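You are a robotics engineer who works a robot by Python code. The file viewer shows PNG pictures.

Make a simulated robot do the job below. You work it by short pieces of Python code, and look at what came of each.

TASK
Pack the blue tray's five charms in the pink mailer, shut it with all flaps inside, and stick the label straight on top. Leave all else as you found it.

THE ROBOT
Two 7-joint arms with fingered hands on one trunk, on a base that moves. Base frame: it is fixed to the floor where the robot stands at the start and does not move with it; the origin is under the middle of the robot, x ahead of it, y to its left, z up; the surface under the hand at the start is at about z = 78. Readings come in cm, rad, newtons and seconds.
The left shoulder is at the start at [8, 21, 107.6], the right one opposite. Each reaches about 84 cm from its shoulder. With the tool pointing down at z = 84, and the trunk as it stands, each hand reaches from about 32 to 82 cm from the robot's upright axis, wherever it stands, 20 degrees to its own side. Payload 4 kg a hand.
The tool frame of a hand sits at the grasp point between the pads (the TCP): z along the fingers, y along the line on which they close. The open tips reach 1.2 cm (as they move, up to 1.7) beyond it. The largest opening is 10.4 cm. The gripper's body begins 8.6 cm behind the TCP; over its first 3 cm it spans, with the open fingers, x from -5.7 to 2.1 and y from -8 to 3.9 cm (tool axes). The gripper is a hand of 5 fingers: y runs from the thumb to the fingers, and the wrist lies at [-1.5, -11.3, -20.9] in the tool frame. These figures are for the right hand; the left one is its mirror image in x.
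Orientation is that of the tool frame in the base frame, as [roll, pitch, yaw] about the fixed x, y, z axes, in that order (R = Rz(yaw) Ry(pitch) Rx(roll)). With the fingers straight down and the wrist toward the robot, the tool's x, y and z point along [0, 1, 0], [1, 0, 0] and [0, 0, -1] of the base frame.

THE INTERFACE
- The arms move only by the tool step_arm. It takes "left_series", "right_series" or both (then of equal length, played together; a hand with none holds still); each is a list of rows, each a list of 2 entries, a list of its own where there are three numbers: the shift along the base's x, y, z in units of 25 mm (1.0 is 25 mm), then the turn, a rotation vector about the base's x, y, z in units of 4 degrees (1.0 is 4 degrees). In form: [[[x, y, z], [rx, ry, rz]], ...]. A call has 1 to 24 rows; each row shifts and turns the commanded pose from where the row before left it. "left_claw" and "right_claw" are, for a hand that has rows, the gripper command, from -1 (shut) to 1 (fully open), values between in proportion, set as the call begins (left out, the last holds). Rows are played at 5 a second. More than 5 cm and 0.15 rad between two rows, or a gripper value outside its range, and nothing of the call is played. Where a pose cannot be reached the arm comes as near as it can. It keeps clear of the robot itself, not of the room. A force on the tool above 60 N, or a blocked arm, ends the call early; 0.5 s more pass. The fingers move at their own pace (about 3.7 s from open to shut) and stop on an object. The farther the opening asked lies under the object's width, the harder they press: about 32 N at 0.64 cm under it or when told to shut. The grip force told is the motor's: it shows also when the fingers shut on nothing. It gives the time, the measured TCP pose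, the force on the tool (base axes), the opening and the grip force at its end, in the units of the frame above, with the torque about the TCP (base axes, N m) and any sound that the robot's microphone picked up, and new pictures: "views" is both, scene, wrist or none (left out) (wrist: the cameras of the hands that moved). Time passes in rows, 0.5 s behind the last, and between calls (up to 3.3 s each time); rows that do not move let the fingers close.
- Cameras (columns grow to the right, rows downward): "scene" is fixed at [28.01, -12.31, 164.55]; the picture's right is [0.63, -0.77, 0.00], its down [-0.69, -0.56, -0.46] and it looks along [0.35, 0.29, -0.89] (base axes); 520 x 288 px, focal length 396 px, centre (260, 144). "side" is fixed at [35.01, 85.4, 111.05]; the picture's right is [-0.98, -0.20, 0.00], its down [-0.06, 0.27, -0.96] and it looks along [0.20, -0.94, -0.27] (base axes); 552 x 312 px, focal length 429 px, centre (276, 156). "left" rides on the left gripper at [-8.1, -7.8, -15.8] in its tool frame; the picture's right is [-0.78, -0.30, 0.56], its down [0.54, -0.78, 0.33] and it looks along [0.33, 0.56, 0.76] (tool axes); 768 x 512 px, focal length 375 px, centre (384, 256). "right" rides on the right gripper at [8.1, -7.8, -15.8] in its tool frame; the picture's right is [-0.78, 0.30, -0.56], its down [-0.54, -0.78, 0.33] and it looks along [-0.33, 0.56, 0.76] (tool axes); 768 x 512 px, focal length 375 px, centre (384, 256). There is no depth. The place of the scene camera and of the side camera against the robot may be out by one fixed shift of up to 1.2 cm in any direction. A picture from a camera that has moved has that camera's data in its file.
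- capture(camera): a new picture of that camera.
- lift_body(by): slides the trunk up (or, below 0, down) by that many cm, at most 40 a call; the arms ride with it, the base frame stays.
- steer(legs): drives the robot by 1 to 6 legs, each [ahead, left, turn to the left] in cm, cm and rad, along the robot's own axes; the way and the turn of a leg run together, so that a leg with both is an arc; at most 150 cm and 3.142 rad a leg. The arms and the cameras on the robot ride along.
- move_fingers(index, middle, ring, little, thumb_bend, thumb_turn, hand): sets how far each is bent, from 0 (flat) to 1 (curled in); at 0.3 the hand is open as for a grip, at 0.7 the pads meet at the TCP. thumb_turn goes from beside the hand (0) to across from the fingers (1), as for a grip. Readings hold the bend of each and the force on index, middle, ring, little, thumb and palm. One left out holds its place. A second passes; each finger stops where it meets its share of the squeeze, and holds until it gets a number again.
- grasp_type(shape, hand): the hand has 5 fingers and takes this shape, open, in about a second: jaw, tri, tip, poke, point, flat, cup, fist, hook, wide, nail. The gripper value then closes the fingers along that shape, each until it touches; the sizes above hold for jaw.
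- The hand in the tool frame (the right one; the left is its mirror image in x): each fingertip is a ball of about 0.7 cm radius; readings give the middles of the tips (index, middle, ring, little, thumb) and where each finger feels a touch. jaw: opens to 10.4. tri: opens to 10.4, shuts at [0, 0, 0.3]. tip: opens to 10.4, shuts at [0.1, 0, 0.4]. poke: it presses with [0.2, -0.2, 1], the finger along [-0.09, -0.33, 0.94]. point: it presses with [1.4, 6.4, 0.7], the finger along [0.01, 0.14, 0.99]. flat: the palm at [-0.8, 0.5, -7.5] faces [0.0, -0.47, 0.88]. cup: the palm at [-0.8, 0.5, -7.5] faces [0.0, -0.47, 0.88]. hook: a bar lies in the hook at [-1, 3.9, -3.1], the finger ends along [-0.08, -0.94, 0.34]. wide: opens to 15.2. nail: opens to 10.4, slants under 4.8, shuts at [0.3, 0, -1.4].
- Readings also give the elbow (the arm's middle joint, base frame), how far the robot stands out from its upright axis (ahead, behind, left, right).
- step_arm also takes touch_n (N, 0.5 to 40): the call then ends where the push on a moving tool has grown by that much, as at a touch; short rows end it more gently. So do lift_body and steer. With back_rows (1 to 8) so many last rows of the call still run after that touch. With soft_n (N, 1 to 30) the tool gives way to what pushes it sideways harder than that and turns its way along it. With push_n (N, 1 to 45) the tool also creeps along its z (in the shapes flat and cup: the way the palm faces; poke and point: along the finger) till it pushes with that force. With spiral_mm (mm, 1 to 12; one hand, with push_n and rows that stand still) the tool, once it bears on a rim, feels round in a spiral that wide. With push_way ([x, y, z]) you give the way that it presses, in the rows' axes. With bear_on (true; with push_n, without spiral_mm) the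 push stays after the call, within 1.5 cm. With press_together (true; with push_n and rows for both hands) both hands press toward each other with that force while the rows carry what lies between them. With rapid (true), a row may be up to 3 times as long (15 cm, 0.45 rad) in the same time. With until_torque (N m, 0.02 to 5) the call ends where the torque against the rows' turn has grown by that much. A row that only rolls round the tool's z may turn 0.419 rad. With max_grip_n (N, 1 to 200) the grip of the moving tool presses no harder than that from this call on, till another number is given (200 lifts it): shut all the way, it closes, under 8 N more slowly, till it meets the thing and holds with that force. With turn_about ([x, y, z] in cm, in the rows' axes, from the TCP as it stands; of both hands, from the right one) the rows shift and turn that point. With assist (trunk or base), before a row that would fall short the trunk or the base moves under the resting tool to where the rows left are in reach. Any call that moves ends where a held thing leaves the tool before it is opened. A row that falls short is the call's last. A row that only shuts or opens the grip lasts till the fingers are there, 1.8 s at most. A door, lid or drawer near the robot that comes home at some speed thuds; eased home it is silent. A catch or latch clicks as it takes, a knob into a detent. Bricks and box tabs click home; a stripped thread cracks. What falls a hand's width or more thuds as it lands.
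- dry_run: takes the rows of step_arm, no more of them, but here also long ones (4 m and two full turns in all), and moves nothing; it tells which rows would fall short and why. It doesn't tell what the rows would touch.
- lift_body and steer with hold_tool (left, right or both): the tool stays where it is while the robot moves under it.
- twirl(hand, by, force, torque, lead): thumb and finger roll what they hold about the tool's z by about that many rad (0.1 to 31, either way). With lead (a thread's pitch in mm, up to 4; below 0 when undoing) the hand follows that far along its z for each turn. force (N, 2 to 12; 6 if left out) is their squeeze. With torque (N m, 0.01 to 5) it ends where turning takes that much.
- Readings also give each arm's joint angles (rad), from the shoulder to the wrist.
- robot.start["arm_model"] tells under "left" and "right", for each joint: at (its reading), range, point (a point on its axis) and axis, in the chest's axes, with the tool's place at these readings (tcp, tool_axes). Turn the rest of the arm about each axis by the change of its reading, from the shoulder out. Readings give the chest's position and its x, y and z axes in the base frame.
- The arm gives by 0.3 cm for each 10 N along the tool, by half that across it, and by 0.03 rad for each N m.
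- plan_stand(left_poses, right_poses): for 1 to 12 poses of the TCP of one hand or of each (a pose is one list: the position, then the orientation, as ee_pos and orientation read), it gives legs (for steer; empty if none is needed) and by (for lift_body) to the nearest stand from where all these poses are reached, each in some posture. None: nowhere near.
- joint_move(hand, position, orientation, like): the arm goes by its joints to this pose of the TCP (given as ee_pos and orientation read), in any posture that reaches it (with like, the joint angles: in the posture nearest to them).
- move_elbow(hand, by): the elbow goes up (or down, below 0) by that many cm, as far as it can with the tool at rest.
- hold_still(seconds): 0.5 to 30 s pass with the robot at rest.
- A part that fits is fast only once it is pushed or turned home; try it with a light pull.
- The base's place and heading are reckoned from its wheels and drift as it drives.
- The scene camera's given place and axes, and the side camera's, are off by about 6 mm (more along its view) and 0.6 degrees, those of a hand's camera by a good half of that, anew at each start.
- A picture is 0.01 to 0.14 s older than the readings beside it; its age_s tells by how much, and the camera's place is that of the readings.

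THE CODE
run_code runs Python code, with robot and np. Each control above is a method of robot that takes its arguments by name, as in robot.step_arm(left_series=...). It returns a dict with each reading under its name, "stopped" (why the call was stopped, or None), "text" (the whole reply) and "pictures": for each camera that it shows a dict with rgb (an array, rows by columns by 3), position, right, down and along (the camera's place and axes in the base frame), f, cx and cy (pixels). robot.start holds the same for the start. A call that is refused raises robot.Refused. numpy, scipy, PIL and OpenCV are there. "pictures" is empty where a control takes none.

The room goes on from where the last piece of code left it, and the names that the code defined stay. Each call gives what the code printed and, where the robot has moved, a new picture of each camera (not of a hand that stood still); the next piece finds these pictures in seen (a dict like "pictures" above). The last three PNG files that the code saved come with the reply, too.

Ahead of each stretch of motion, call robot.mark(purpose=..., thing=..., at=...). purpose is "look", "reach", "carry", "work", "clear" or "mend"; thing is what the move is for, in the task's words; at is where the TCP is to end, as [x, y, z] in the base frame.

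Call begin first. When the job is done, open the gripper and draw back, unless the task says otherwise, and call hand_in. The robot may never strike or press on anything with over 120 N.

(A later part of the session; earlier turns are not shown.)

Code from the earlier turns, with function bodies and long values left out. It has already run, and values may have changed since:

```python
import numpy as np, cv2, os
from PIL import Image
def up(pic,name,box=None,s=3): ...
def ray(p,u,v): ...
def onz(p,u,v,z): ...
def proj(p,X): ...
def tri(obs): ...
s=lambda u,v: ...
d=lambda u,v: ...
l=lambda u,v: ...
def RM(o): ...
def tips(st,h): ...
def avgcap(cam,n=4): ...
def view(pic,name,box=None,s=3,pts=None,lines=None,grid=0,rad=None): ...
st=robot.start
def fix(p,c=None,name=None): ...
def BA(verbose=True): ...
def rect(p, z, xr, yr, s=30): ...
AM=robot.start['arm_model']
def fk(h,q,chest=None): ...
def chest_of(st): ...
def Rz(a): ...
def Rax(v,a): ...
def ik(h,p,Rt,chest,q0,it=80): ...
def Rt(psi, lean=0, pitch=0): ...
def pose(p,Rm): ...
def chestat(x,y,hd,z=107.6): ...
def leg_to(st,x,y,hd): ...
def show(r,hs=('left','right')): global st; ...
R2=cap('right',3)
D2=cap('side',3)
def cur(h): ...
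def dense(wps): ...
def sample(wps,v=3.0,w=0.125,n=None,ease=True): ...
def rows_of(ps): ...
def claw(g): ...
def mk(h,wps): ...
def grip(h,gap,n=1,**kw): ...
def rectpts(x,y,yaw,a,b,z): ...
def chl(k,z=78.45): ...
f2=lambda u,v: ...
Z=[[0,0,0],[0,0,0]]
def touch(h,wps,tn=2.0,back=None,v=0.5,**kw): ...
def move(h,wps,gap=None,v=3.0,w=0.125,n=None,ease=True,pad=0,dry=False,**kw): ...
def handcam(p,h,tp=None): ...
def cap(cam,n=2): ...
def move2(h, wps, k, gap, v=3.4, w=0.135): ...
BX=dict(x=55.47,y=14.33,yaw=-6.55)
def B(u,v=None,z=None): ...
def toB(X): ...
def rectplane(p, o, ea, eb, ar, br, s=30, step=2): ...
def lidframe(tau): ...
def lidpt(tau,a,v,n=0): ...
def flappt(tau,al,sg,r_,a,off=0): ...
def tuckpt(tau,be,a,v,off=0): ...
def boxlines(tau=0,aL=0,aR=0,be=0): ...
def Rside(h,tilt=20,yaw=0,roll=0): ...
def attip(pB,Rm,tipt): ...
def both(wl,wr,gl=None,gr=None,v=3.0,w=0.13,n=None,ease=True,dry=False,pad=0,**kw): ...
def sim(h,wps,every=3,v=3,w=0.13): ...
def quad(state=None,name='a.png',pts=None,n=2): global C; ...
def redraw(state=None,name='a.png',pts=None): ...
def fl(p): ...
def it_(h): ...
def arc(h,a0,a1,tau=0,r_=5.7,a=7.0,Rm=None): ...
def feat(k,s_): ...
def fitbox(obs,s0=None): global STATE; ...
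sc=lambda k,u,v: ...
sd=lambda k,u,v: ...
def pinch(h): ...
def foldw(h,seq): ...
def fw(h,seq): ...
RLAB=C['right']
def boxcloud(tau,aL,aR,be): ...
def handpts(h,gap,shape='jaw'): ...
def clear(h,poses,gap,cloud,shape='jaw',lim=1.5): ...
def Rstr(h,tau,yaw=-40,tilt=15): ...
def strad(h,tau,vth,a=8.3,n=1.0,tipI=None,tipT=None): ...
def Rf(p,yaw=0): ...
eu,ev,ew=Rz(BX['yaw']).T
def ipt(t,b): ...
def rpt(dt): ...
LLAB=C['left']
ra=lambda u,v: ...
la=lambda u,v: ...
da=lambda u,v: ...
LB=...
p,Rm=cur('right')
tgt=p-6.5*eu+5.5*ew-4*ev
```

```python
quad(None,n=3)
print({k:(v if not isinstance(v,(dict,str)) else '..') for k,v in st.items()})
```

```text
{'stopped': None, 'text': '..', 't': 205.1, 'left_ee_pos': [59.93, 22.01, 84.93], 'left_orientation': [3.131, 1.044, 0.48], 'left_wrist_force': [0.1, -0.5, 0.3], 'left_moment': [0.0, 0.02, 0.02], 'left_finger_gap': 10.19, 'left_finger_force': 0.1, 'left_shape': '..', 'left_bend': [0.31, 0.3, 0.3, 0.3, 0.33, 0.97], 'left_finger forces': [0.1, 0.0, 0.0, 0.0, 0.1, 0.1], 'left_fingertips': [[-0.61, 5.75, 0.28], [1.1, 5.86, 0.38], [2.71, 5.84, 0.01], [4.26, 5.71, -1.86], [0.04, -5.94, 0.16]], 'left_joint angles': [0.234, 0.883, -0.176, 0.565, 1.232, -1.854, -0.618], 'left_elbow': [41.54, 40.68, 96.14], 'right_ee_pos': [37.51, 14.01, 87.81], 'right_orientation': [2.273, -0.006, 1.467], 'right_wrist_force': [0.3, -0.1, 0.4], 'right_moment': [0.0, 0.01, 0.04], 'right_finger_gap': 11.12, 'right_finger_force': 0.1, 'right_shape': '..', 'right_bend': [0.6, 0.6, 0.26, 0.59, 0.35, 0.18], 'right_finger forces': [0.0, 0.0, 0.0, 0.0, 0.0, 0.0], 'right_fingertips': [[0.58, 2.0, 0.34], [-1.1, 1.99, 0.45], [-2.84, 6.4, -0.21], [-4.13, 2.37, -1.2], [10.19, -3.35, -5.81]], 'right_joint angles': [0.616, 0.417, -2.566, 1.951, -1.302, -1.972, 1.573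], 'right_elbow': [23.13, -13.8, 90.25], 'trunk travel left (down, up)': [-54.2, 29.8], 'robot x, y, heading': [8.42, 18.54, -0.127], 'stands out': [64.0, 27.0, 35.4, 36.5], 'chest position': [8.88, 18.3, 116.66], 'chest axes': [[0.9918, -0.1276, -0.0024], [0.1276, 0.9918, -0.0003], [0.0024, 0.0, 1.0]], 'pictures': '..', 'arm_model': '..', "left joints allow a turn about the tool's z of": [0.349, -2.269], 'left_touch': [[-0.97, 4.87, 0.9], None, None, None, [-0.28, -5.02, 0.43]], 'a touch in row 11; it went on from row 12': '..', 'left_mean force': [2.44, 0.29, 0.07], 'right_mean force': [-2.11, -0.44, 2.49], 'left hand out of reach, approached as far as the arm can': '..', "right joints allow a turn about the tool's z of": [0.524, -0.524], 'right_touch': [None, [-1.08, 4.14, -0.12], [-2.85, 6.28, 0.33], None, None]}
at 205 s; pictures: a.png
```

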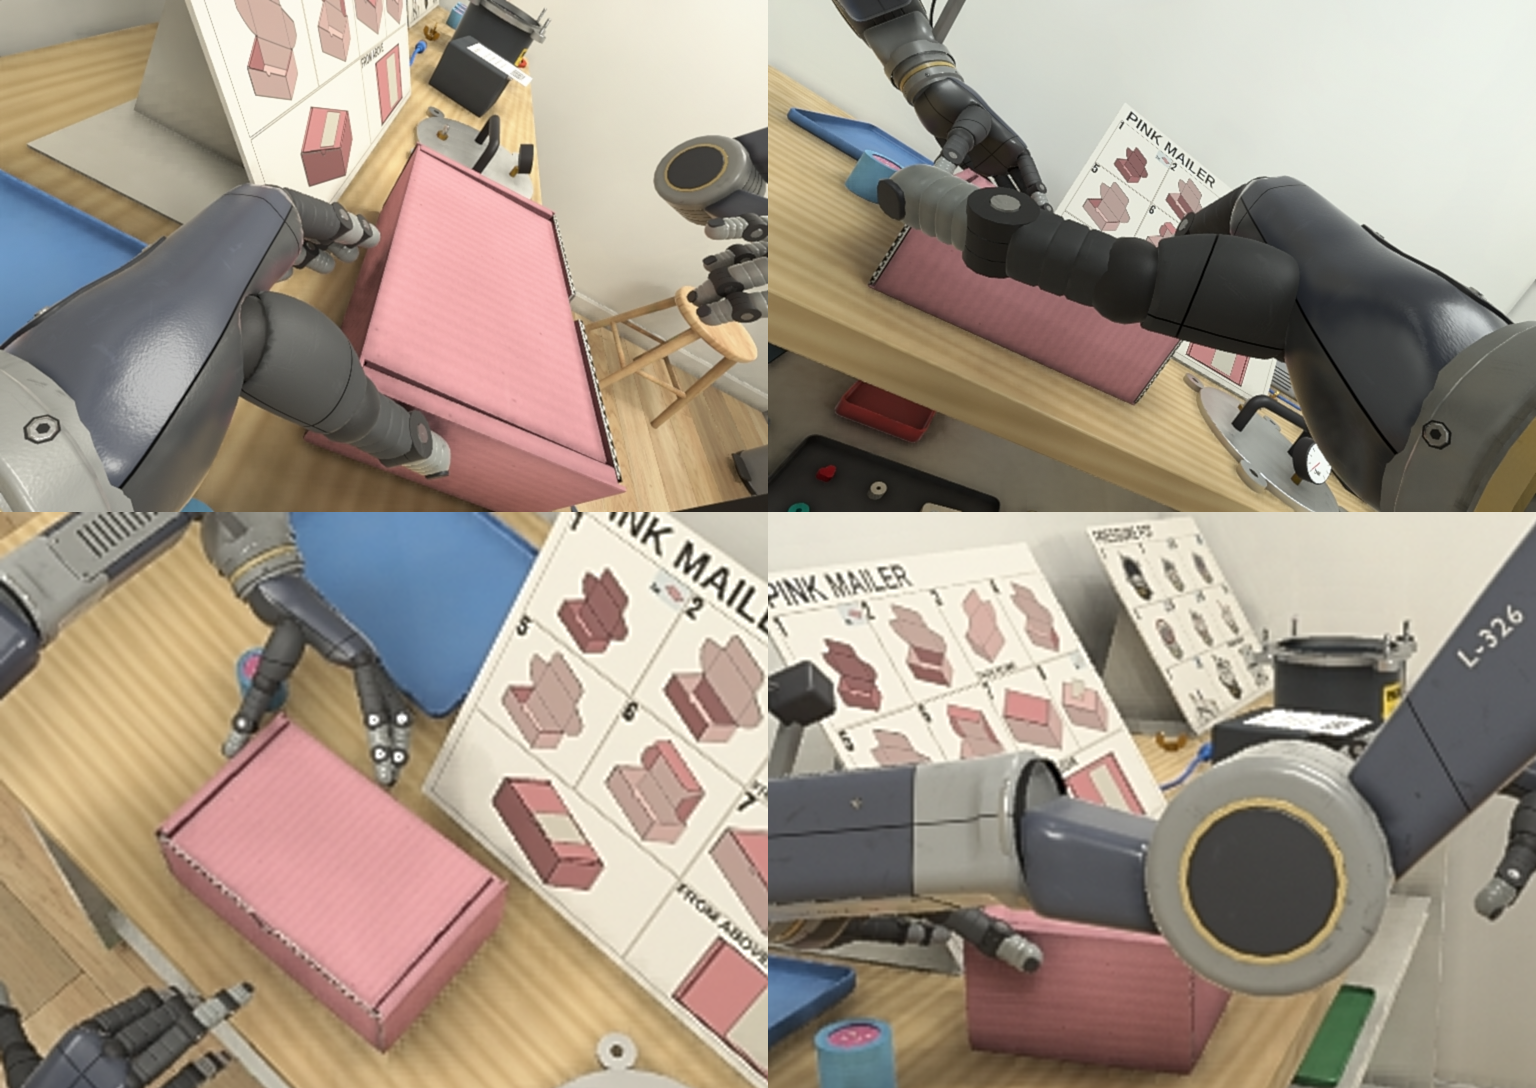

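```python
fitbox([sc('FLt',157,833),sc('FRt',381,1019),sc('BRt',509,884),sc('BLt',281,715),sc('FRb',385,1052),('left','FLt',626,490),('left','BRt',418,145),('left','FRt',554,213),('right','FLb',870-768,286),('right','FRb',1137-768,404)],[90,90,90,90])
view(C['scene'],'b.png',None,3)
view(C['left'],'c.png',(330,0,570,180),5)
view(C['side'],'d.png',None,3)
```

```text
{'x': 54.2, 'y': 15.02, 'yaw': -1.92} [90. 90. 90. 90.] res [-1.3 -0.  -2.   0.  -3.1 -0.5 -0.3 -0.  -2.7  0.6 -1.4 -4.3 -0.5 -0.6 -0.7 -0.7  0.4  0.8 -1.1  0.1]
at 205 s; pictures: b.png, c.png, d.png
```

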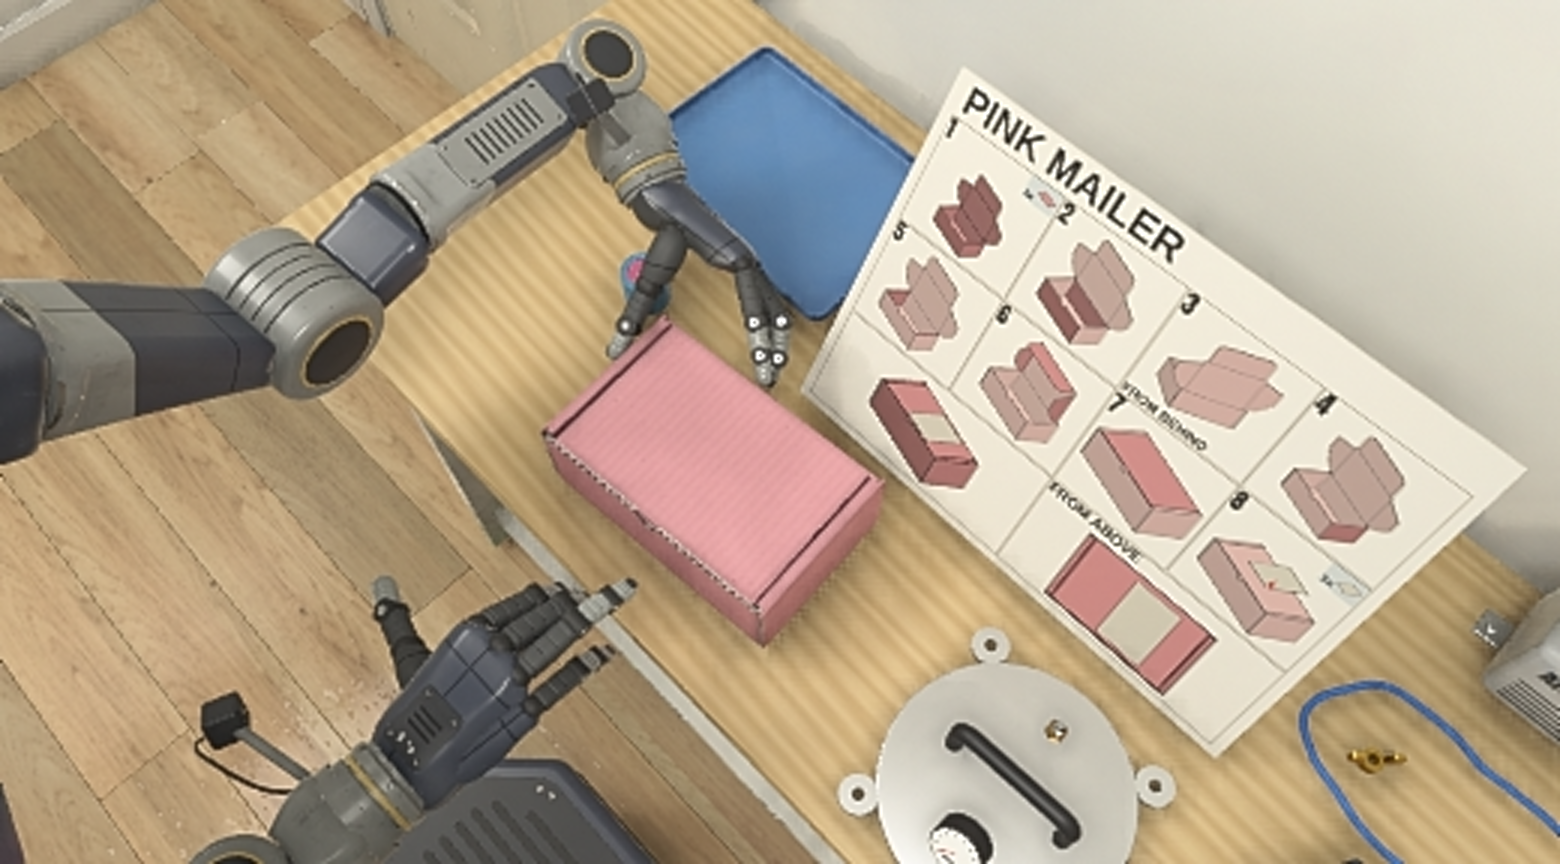

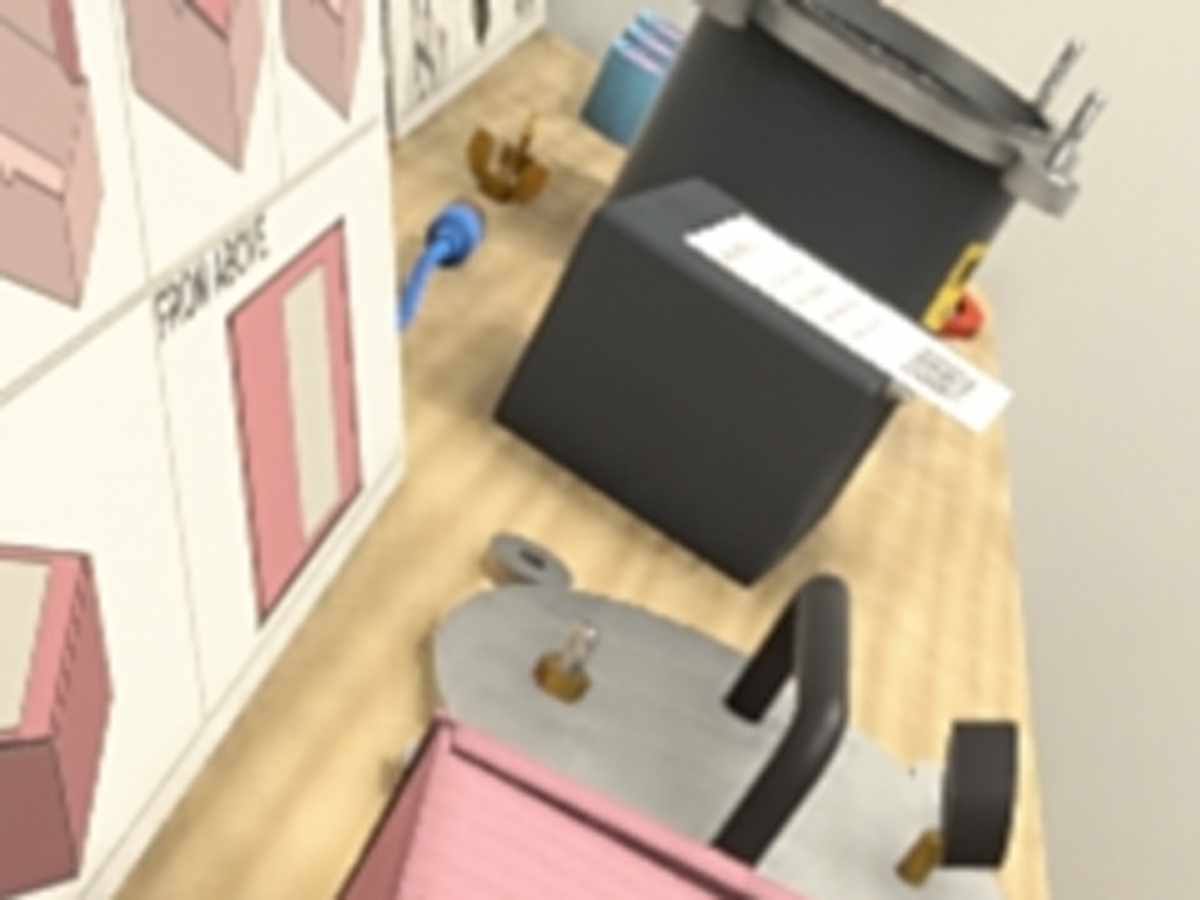

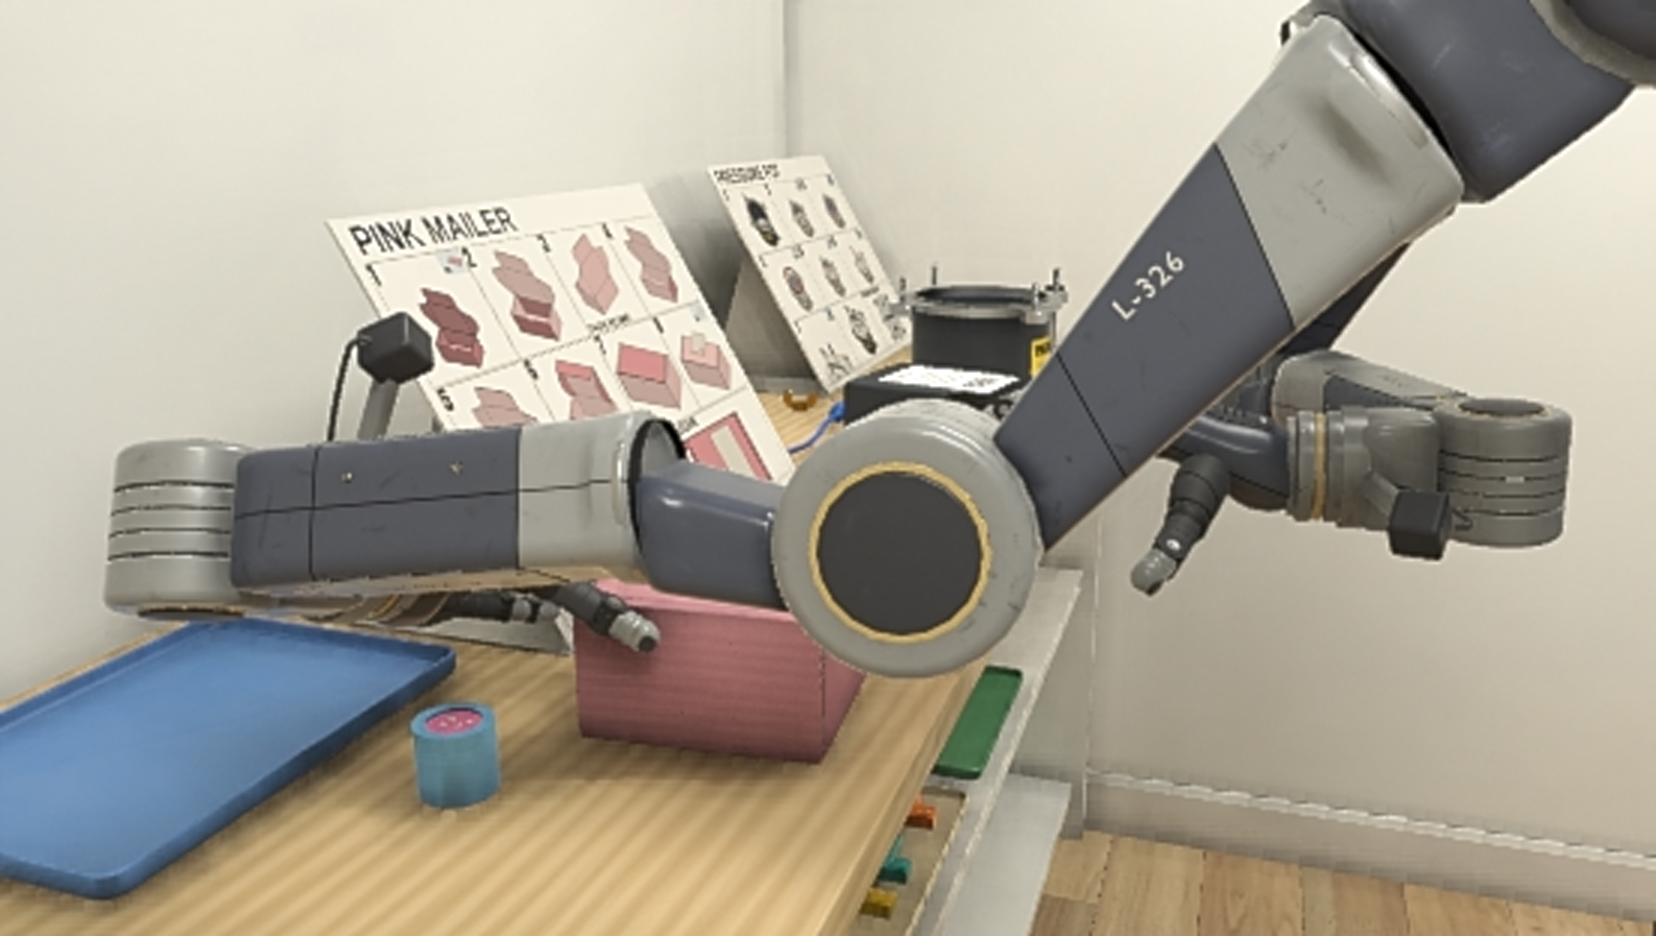

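```python
a=rect(C['scene'],86,(44,64),(1,29),26);b=rect(C['left'],86,(44,64),(1,29),26)
def ov(im,xr,yr,s,P,col=(0,255,255)):
    P=np.array(P);pp=np.stack([(yr[1]-P[:,1])*s,(xr[1]-P[:,0])*s],1)
    cv2.polylines(im,[np.round(pp*16).astype(np.int32)],True,col,1,cv2.LINE_AA,4)
for im in(a,b): ov(im,(44,64),(1,29),26,[B(u,v,86) for u,v in((-6.7,10.75),(6.7,10.75),(6.7,-10.75),(-6.7,-10.75))])
Image.fromarray(np.hstack([a,b])).save('a.png')
L=C['left']
for nm,(u,v) in dict(BL=(684,240),BR=(746,212),FR=(1013,394),FL=(979,432)).items():
    print(nm,[onz(L,330+u/5,v/5,z).round(1) for z in(84.5,85,85.5,86)])
print('block bottom',onz(L,330+496/5,417/5,78),onz(L,330+750/5,586/5,78))
for n_,p in(('RLAB',RLAB),('LLAB',LLAB),('R2',R2)): print(n_,type(p),p['position'] if 'position' in p else p.keys())
view(RLAB,'b.png',None,2);view(LLAB,'c.png',None,2)
```

```text
BL [array([ 54.1, -41.8,  84.5]), array([ 54.4, -39.3,  85. ]), array([ 54.8, -36.9,  85.5]), array([ 55.1, -34.4,  86. ])]
BR [array([ 51.2, -50.9,  84.5]), array([ 51.6, -48.2,  85. ]), array([ 52. , -45.4,  85.5]), array([ 52.5, -42.7,  86. ])]
FR [array([ 39.7, -45.3,  84.5]), array([ 40.5, -42.8,  85. ]), array([ 41.3, -40.2,  85.5]), array([ 42.1, -37.6,  86. ])]
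FL [array([ 42.4, -37.6,  84.5]), array([ 43.1, -35.3,  85. ]), array([ 43.8, -33. ,  85.5]), array([ 44.5, -30.6,  86. ])]
block bottom [ 57.79 -36.38  78.  ] [ 47.59 -32.77  78.  ]
RLAB <class 'dict'> [ 40.93  10.22 106.93]
LLAB <class 'dict'> [64.69 33.29 99.81]
R2 <class 'dict'> [ 42.4   -2.   112.82]
at 205 s; pictures: a.png, b.png, c.png
```

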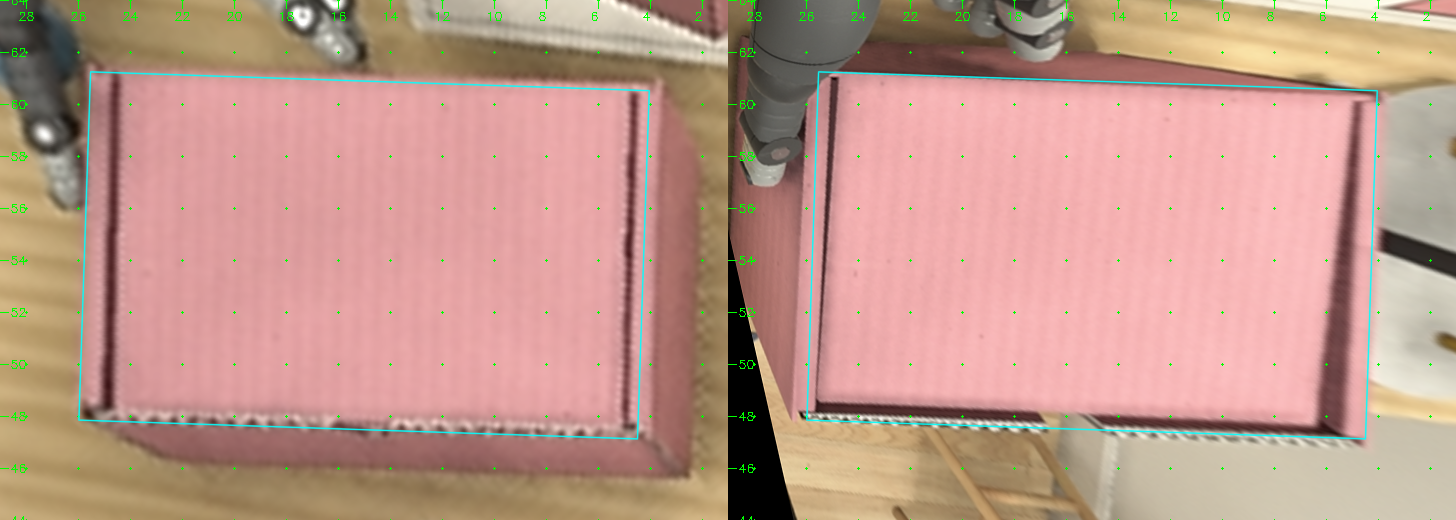

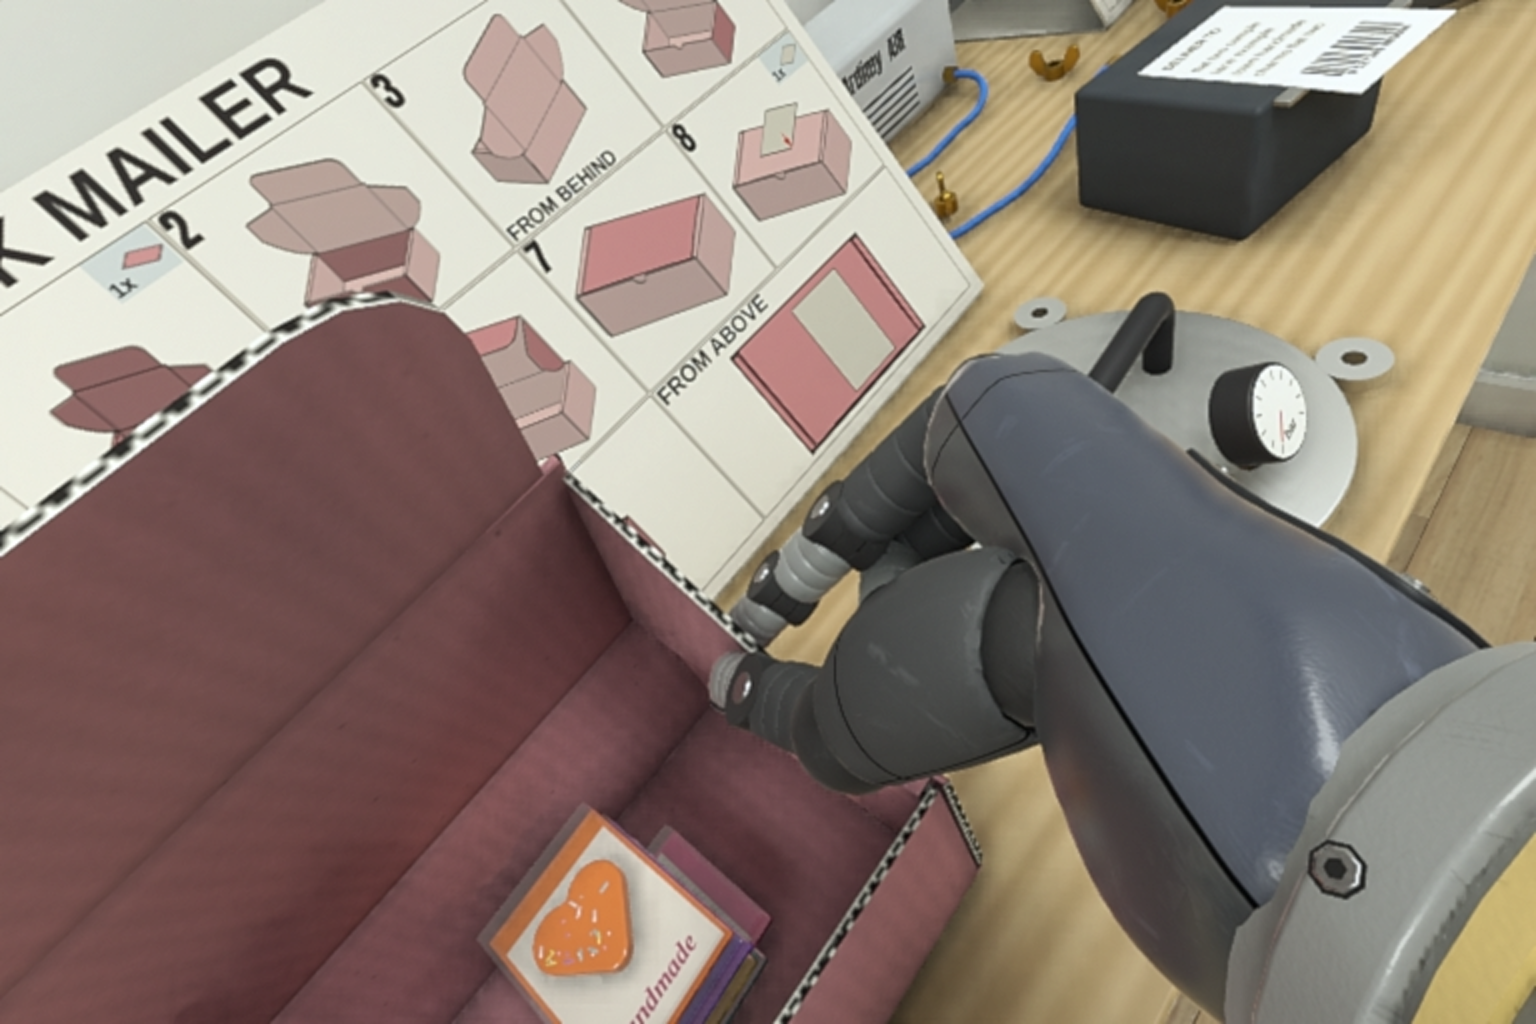

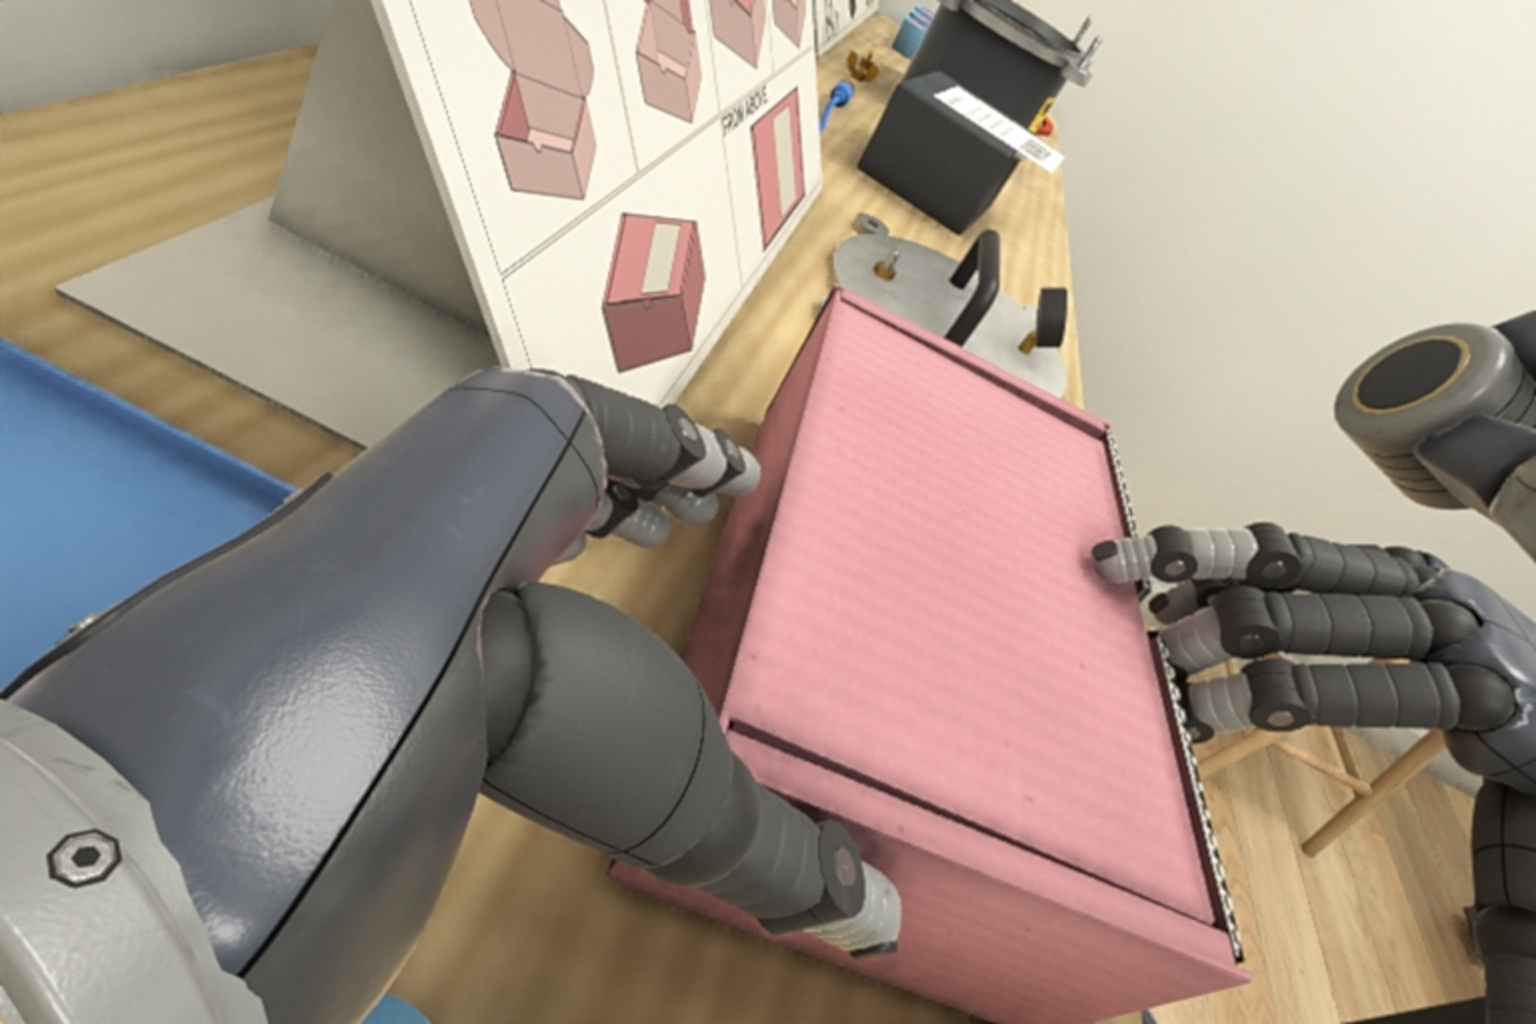

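```python
BX.update(x=54.3,y=14.9,yaw=-2.0)
obL=dict(BL=(684,240),BR=(746,212),FR=(1013,394),FL=(979,432));obR=dict(BL=(1138,76),BR=(1227,7),FR=(1456,10),FL=(1361,94))
for k in obL:
    print(k,tri([(L,330+obL[k][0]/5,obL[k][1]/5),(RLAB,obR[k][0]/2,obR[k][1]/2)]),onz(RLAB,obR[k][0]/2,obR[k][1]/2,85.3))
print('blockbottom',onz(RLAB,1082/2,207/2,78),onz(RLAB,1240/2,240/2,78))
print(AM['right']['range'])
ch=chest_of(st);rng=np.random.default_rng(0);rg=np.array(AM['right']['range'])
def best(h,p,Rm,ch,n=25):
    rg=np.array(AM[h]['range']);o=[]
    for i in range(n):
        q,e,m,js=ik(h,np.array(p,float),Rm,ch,rg[:,0]+(rg[:,1]-rg[:,0])*rng.uniform(.15,.85,7) if i else st[h+'_joint angles'])
        o.append((round(e,1),-m,q,js[3],js[5]))
    o.sort(key=lambda a:(a[0]>0.2,a[1] if a[0]<=0.2 else a[0]));return o
for pit in(70,80,88):
    o=best('right',(44.3,-35.9,85.3),Rt(-19,0,pit),ch)
    for a in o[:2]:print(pit,a)
print('place')
for pit in(60,70,80,88):
    o=best('right',B(-4.4,-1.5,88.4),Rt(-2,0,pit),ch)
    for a in o[:2]:print(pit,a)
```

```text
BL (array([ 55.01, -34.72,  85.81]), [array([-0. ,  1.1]), array([-0.6, -1.3])]) [ 55.18 -35.5   85.3 ]
BR (array([ 52.52, -41.62,  85.98]), [array([-0. ,  1.6]), array([-0.9, -2. ])]) [ 52.67 -42.75  85.3 ]
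FR (array([ 42.09, -37.69,  85.99]), [array([ 0., -0.]), array([0. , 0.1])]) [ 42.13 -39.27  85.3 ]
FL (array([ 44.43, -30.92,  85.9 ]), [array([0. , 0.3]), array([-0.2, -0.4])]) [ 44.5  -32.01  85.3 ]
blockbottom [ 58.09 -34.29  78.  ] [ 48.45 -31.34  78.  ]
[[-1.8675, 1.8675], [-1.15192, 2.16421], [-2.56563, 2.56563], [0.03491, 2.56563], [-2.86234, 2.86234], [-2.00713, 2.00713], [-3.00197, 3.00197]]
70 (np.float64(0.0), np.float64(-0.9497189366841199), array([-0.45, -0.2 ,  1.35,  1.36, -0.75,  0.92,  0.97]), array([ 7.13, -3.85, 87.34]), array([ 21.56, -29.65,  81.79]))
70 (np.float64(0.0), np.float64(-0.9457686302220465), array([ 0.37, -0.03,  0.77,  1.36, -1.06,  1.06,  1.11]), array([12.57, -1.37, 86.69]), array([ 21.56, -29.65,  81.79]))
80 (np.float64(0.0), np.float64(-0.8473131391752751), array([-0.77, -0.3 ,  1.45,  1.18, -0.29,  1.06,  0.64]), array([ 5.27, -7.56, 88.09]), array([ 22.47, -29.96,  77.76]))
80 (np.float64(0.0), np.float64(-0.824008521365441), array([-0.78, -0.33,  1.42,  1.18, -0.24,  1.06,  0.62]), array([ 4.75, -8.09, 88.33]), array([ 22.47, -29.96,  77.76]))
88 (np.float64(0.0), np.float64(-0.7193789623280724), array([-1.04, -0.43,  1.42,  1.  ,  0.13,  1.26,  0.4 ]), array([  4.45, -12.63,  89.52]), array([ 23.67, -30.38,  74.69]))
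88 (np.float64(0.0), np.float64(-0.7173423000137091), array([-1.04, -0.43,  1.41,  1.  ,  0.13,  1.26,  0.39]), array([  4.42, -12.68,  89.55]), array([ 23.67, -30.38,  74.69]))
place
60 (np.float64(0.0), np.float64(-0.776103870017171), array([-0.76, -0.27, -0.23,  1.79, -1.82, -0.91,  1.72]), array([ 6.3 , -9.79, 88.19]), array([26.02, 12.89, 89.03]))
60 (np.float64(0.0), np.float64(-0.7761032340648775), array([-0.72, -0.27, -0.26,  1.79, -1.83, -0.9 ,  1.72]), array([ 6.02, -9.55, 88.21]), array([26.02, 12.89, 89.03]))
70 (np.float64(0.0), np.float64(-0.8920596691484857), array([-0.67, -0.26, -0.28,  1.65,  1.  ,  0.97, -1.13]), array([ 5.96, -9.06, 88.13]), array([26.27, 12.88, 84.9 ]))
70 (np.float64(0.0), np.float64(-0.8746526668790273), array([-0.49, -0.28, -0.41,  1.65,  0.93,  0.93, -1.09]), array([ 4.81, -7.91, 88.28]), array([26.27, 12.88, 84.9 ]))
80 (np.float64(0.0), np.float64(-0.9179878727446962), array([-0.44, -0.23, -0.43,  1.48,  0.7 ,  1.09, -0.87]), array([ 5.83, -7.08, 87.87]), array([27.24, 12.84, 80.86]))
80 (np.float64(0.0), np.float64(-0.8941400002358957), array([-0.25, -0.26, -0.55,  1.48,  0.62,  1.06, -0.83]), array([ 4.76, -5.79, 88.06]), array([27.24, 12.84, 80.86]))
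88 (np.float64(0.0), np.float64(-0.8355505181449943), array([ 0.23, -0.28, -0.83,  1.33,  0.29,  1.17, -0.58]), array([ 4.3 , -1.69, 88.2 ]), array([28.5 , 12.8 , 77.79]))
88 (np.float64(0.0), np.float64(-0.8333210258756408), array([ 0.33, -0.32, -0.88,  1.33,  0.21,  1.16, -0.53]), array([ 3.67, -0.3 , 88.55]), array([28.5 , 12.8 , 77.79]))
at 205 s; pictures: none, as the robot has not moved
```

```python
print(st['right_shape'],st['left_shape'])
def lab_path(yw,pit):
    d=Rz(yw)@np.array([1.,0,0]);E=np.array([43.3,-34.9,85.7])
    return [((36,0,88.3),Rt(-10,0,55)),((35.5,-22,87.3),Rt(yw+2,0,pit-10)),(E-4*d,Rt(yw,0,pit)),(E+1.1*d,Rt(yw,0,pit))]
for yw,pit in((-19,82),(-19,88),(-30,82),(-30,88)):
    print(yw,pit);move('right',lab_path(yw,pit),v=3.6,dry=True)
sim('right',lab_path(-19,82),3)
```

```text
fingers jaw
-19 82
17 right hand would fall short: row 1, 2, 3, 4, 5, 6, 7, 8, 9, 10, 11, 12, 13, 14 (row 1: joint 3, 6 at its end (1 is at the shoulder); short by 0.4 cm and 0.0 rad; another posture of the arm reaches the last pose; with assist the robot looks for a place from which the rows are in reach)
right fingertips at the last pose, as now bent (base frame): [[45.3, -35.0, 87.6], [44.7, -36.6, 87.6], [44.2, -38.2, 92.1], [42.2, -39.0, 88.1], [41.9, -23.7, 83.2]]
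-19 88
17 right hand would fall short: row 1, 2, 3, 4, 5, 6, 7, 8, 9, 10, 11, 12, 13, 14 (row 1: joint 3, 6 at its end (1 is at the shoulder); short by 0.4 cm and 0.0 rad; another posture of the arm reaches the last pose; with assist the robot looks for a place from which the rows are in reach)
right fingertips at the last pose, as now bent (base frame): [[45.1, -34.9, 87.6], [44.5, -36.5, 87.6], [43.5, -38.0, 92.2], [42.0, -38.9, 88.0], [42.2, -23.8, 82.5]]
-30 82
17 right hand would fall short: row 1, 2, 3, 4, 5, 6, 7, 8, 9, 10, 11, 12, 13, 14 (row 1: joint 3, 6 at its end (1 is at the shoulder); short by 0.5 cm and 0.0 rad; another posture of the arm reaches the last pose; with assist the robot looks for a place from which the rows are in reach)
right fingertips at the last pose, as now bent (base frame): [[45.2, -35.4, 87.6], [44.4, -36.8, 87.6], [43.5, -38.3, 92.1], [41.5, -38.7, 88.1], [44.1, -23.6, 83.2]]
-30 88
17 right hand would fall short: row 1, 2, 3, 4, 5, 6, 7, 8, 9, 10, 11, 12, 13, 14 (row 1: joint 3, 6 at its end (1 is at the shoulder); short by 0.4 cm and 0.0 rad; another posture of the arm reaches the last pose; with assist the robot looks for a place from which the rows are in reach)
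right fingertips at the last pose, as now bent (base frame): [[45.1, -35.3, 87.6], [44.2, -36.7, 87.6], [42.9, -38.0, 92.2], [41.3, -38.6, 88.0], [44.4, -23.8, 82.5]]
right 0 tcp [-16.75  -1.48  87.81] cam [-33.32   7.76  91.94] wr [-40.1   -1.39  92.65] el [-29.21 -29.3   90.08] 0.0 0.01 [ 0.55  0.43 -2.52  1.95 -1.27 -2.    1.58]
right 3 tcp [-17.35  -7.5   88.13] cam [-33.76   2.24  91.71] wr [-36.28  -5.35  93.85] el [-27.25 -34.03  93.19] 8.5 0.0 [ 0.69  0.62 -2.57  2.07 -1.28 -2.01  1.69]
right 6 tcp [-17.77 -16.44  88.3 ] cam [-33.91  -5.91  90.65] wr [-28.85 -17.33  96.96] el [-38.69 -45.49 100.77] 45.2 0.0 [ 1.41  0.96 -2.57  2.24 -1.9  -2.01  1.79]
right 9 tcp [-17.75 -25.4   88.05] cam [-33.46 -13.99  88.48] wr [-29.14 -28.05  92.35] el [-51.16 -44.82 104.1 ] 52.3 0.0 [ 1.87  1.09 -2.57  2.05 -2.23 -2.    2.02]
right 12 tcp [-17.6  -34.34  87.53] cam [-32.62 -22.18  85.62] wr [-30.4  -33.98  89.97] el [-51.66 -46.04 107.49] 28.2 0.0 [ 1.87  1.21 -2.57  1.9  -2.01 -1.57  2.56]
right 15 tcp [-16.41 -43.11  86.55] cam [-30.6  -30.59  82.24] wr [-31.63 -40.33  83.08] el [-51.35 -45.28 105.24] 13.9 0.0 [ 1.87  1.13 -2.57  1.55 -1.97 -1.54  2.87]
right 18 tcp [-11.22 -49.88  85.7 ] cam [-24.82 -37.26  79.99] wr [-32.7  -45.    77.56] el [-49.21 -44.89 102.69] 1.6 0.0 [ 1.8   1.03 -2.57  1.22 -1.87 -1.55  3.  ]
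right 20 tcp [ -8.2  -50.48  85.7 ] cam [-21.81 -37.85  79.99] wr [-29.96 -45.39  77.37] el [-46.89 -45.39 102.23] 0.9 0.0 [ 1.71  1.02 -2.52  1.17 -1.82 -1.52  3.  ]
at 205 s; pictures: scene, side
```

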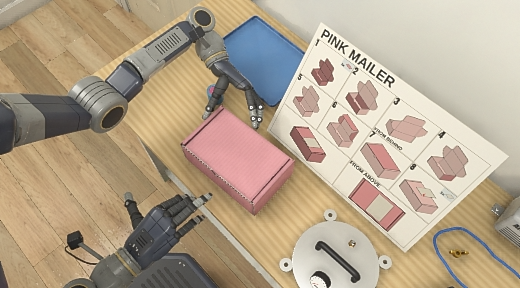

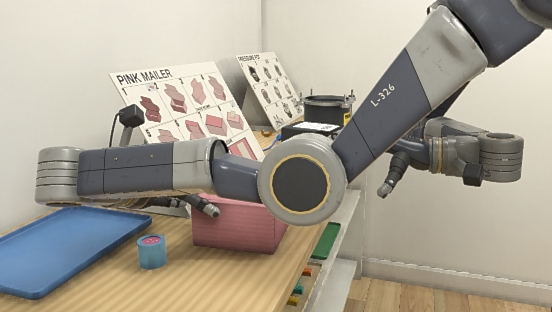

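```python
q=np.array(st['right_joint angles']);pp,RR,js,ax=fk('right',q,ch)
print(np.round(js,1),RR.T@ax[6],np.round(ax,2))
WR=np.array([-1.5,-11.3,-20.9])
E=np.array([43.3,-34.9,85.7]);dl=Rz(-19)@np.array([1.,0,0])
PRE=(E-4*dl,Rt(-19,0,82))
def test(wps,v=3.6,w=0.14,tail=True):
    ps=sample(mk('right',wps),v,w)
    n=len(ps)-1
    if tail: ps=ps+[(E+1.1*dl,Rt(-19,0,84)),(np.array([47,-12,93]),Rt(-10,0,82)),(B(-4.6,-1.5,89),Rt(-2,0,80))]
    rows=rows_of(ps)
    if len(rows)>24: return n,'too long'
    r=robot.dry_run(right_series=rows);return n,r['text'].split('\n')[0][:230]
r=robot.dry_run(right_series=[Z]);print(r.keys())
for xm in(46,52):
  for zm in(91,95):
    for pm in(45,58,70):
        wps=[((xm-3,9,zm-1),Rt(8,0,(50+pm)/2)),((xm,-10,zm),Rt(-5,0,pm)),((41,-27,89),Rt(-17,0,(pm+2*82)/3)),PRE]
        print(xm,zm,pm,test(wps))
```

```text
[[ 13.9  -3.7 123.6]
 [ 13.9  -3.7 116.6]
 [ 16.5  -6.1 108.4]
 [ 23.2 -13.7  89.9]
 [ 20.   -4.7  92.1]
 [ 14.   14.8  92.6]
 [ 21.   14.1  92.2]] [0.  0.6 0.8] [[ 0.    0.   -1.  ]
 [-0.68 -0.74 -0.  ]
 [ 0.3  -0.27 -0.91]
 [ 0.93  0.28  0.22]
 [-0.29  0.96  0.03]
 [ 0.05 -0.01  1.  ]
 [ 0.99 -0.1  -0.05]]
dict_keys(['stopped', 'text', 'every row is in reach', 'right fingertips at the last pose, as now bent (base frame)', 'pictures'])
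46 91 45 (17, 'right hand would fall short: row 3, 4, 5, 6, 7, 8, 9, 10, 11, 12, 13, 14, 15, 16, 17, 18, 19, 20 (row 3: joint 3, 6 at its end (1 is at the shoulder); short by 1.7 cm and 0.052 rad; another posture of the arm reaches the last pose')
46 91 58 (17, 'right hand would fall short: row 3, 4, 5, 6, 7, 8, 9, 10, 11, 12, 13, 14, 15, 16, 17, 18, 19, 20 (row 3: joint 3, 6 at its end (1 is at the shoulder); short by 3.0 cm and 0.105 rad; another posture of the arm reaches the last pose')
46 91 70 (17, 'right hand would fall short: row 3, 4, 5, 6, 7, 8, 9, 10, 11, 12, 13, 14, 15, 16, 17, 18, 19, 20 (row 3: joint 3, 6 at its end (1 is at the shoulder); short by 3.2 cm and 0.14 rad; another posture of the arm reaches the last pose;')
46 95 45 (18, 'right hand would fall short: row 5, 6, 7, 8, 9, 10, 11, 12, 13, 14, 15, 16, 17, 18, 19, 20, 21 (row 5: joint 3 at its end (1 is at the shoulder); short by 3.6 cm and 0.017 rad; another posture of the arm reaches the last pose; wit')
46 95 58 (18, 'right hand would fall short: row 4, 5, 6, 7, 8, 9, 10, 11, 12, 13, 14, 15, 16, 17, 18, 19, 20, 21 (row 4: joint 3, 6 at its end (1 is at the shoulder); short by 3.2 cm and 0.035 rad; another posture of the arm reaches the last pos')
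46 95 70 (18, 'right hand would fall short: row 3, 4, 5, 6, 7, 8, 9, 10, 11, 12, 13, 14, 15, 16, 17, 18, 19, 20, 21 (row 3: joint 3, 6 at its end (1 is at the shoulder); short by 1.1 cm and 0.035 rad; another posture of the arm reaches the last ')
52 91 45 (19, 'right hand would fall short: row 14, 15, 16, 17, 18, 19, 20, 21, 22 (row 14: joint 1, 3 at its end (1 is at the shoulder); short by 2.0 cm and 0.052 rad; another posture of the arm reaches the last pose; with assist the robot look')
52 91 58 (19, 'right hand would fall short: row 13, 14, 15, 16, 17, 18, 19, 20, 21, 22 (row 13: joint 1, 3 at its end (1 is at the shoulder); short by 0.9 cm and 0.017 rad; another posture of the arm reaches the last pose; with assist the robot ')
52 91 70 (19, 'right hand would fall short: row 6, 7, 8, 9, 13, 14, 15, 16, 17, 18, 19, 20, 21, 22 (row 6: joint 3 at its end (1 is at the shoulder); short by 1.9 cm and 0.017 rad; another posture of the arm reaches the last pose; with assist th')
52 95 45 (20, 'right hand would fall short: row 15, 16, 17, 18, 19, 20, 21, 22, 23 (row 15: joint 1, 3 at its end (1 is at the shoulder); short by 2.1 cm and 0.052 rad; another posture of the arm reaches the last pose; with assist the robot look')
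52 95 58 (20, 'right hand would fall short: row 14, 15, 16, 17, 18, 19, 20, 21, 22, 23 (row 14: joint 1, 3 at its end (1 is at the shoulder); short by 0.4 cm and 0.0 rad; another posture of the arm reaches the last pose; with assist the robot lo')
52 95 70 (20, 'right hand would fall short: row 14, 15, 16, 17, 18, 19, 20, 21, 22, 23 (row 14: joint 1, 3 at its end (1 is at the shoulder); short by 1.1 cm and 0.017 rad; another posture of the arm reaches the last pose; with assist the robot ')
at 205 s; pictures: scene, side
```

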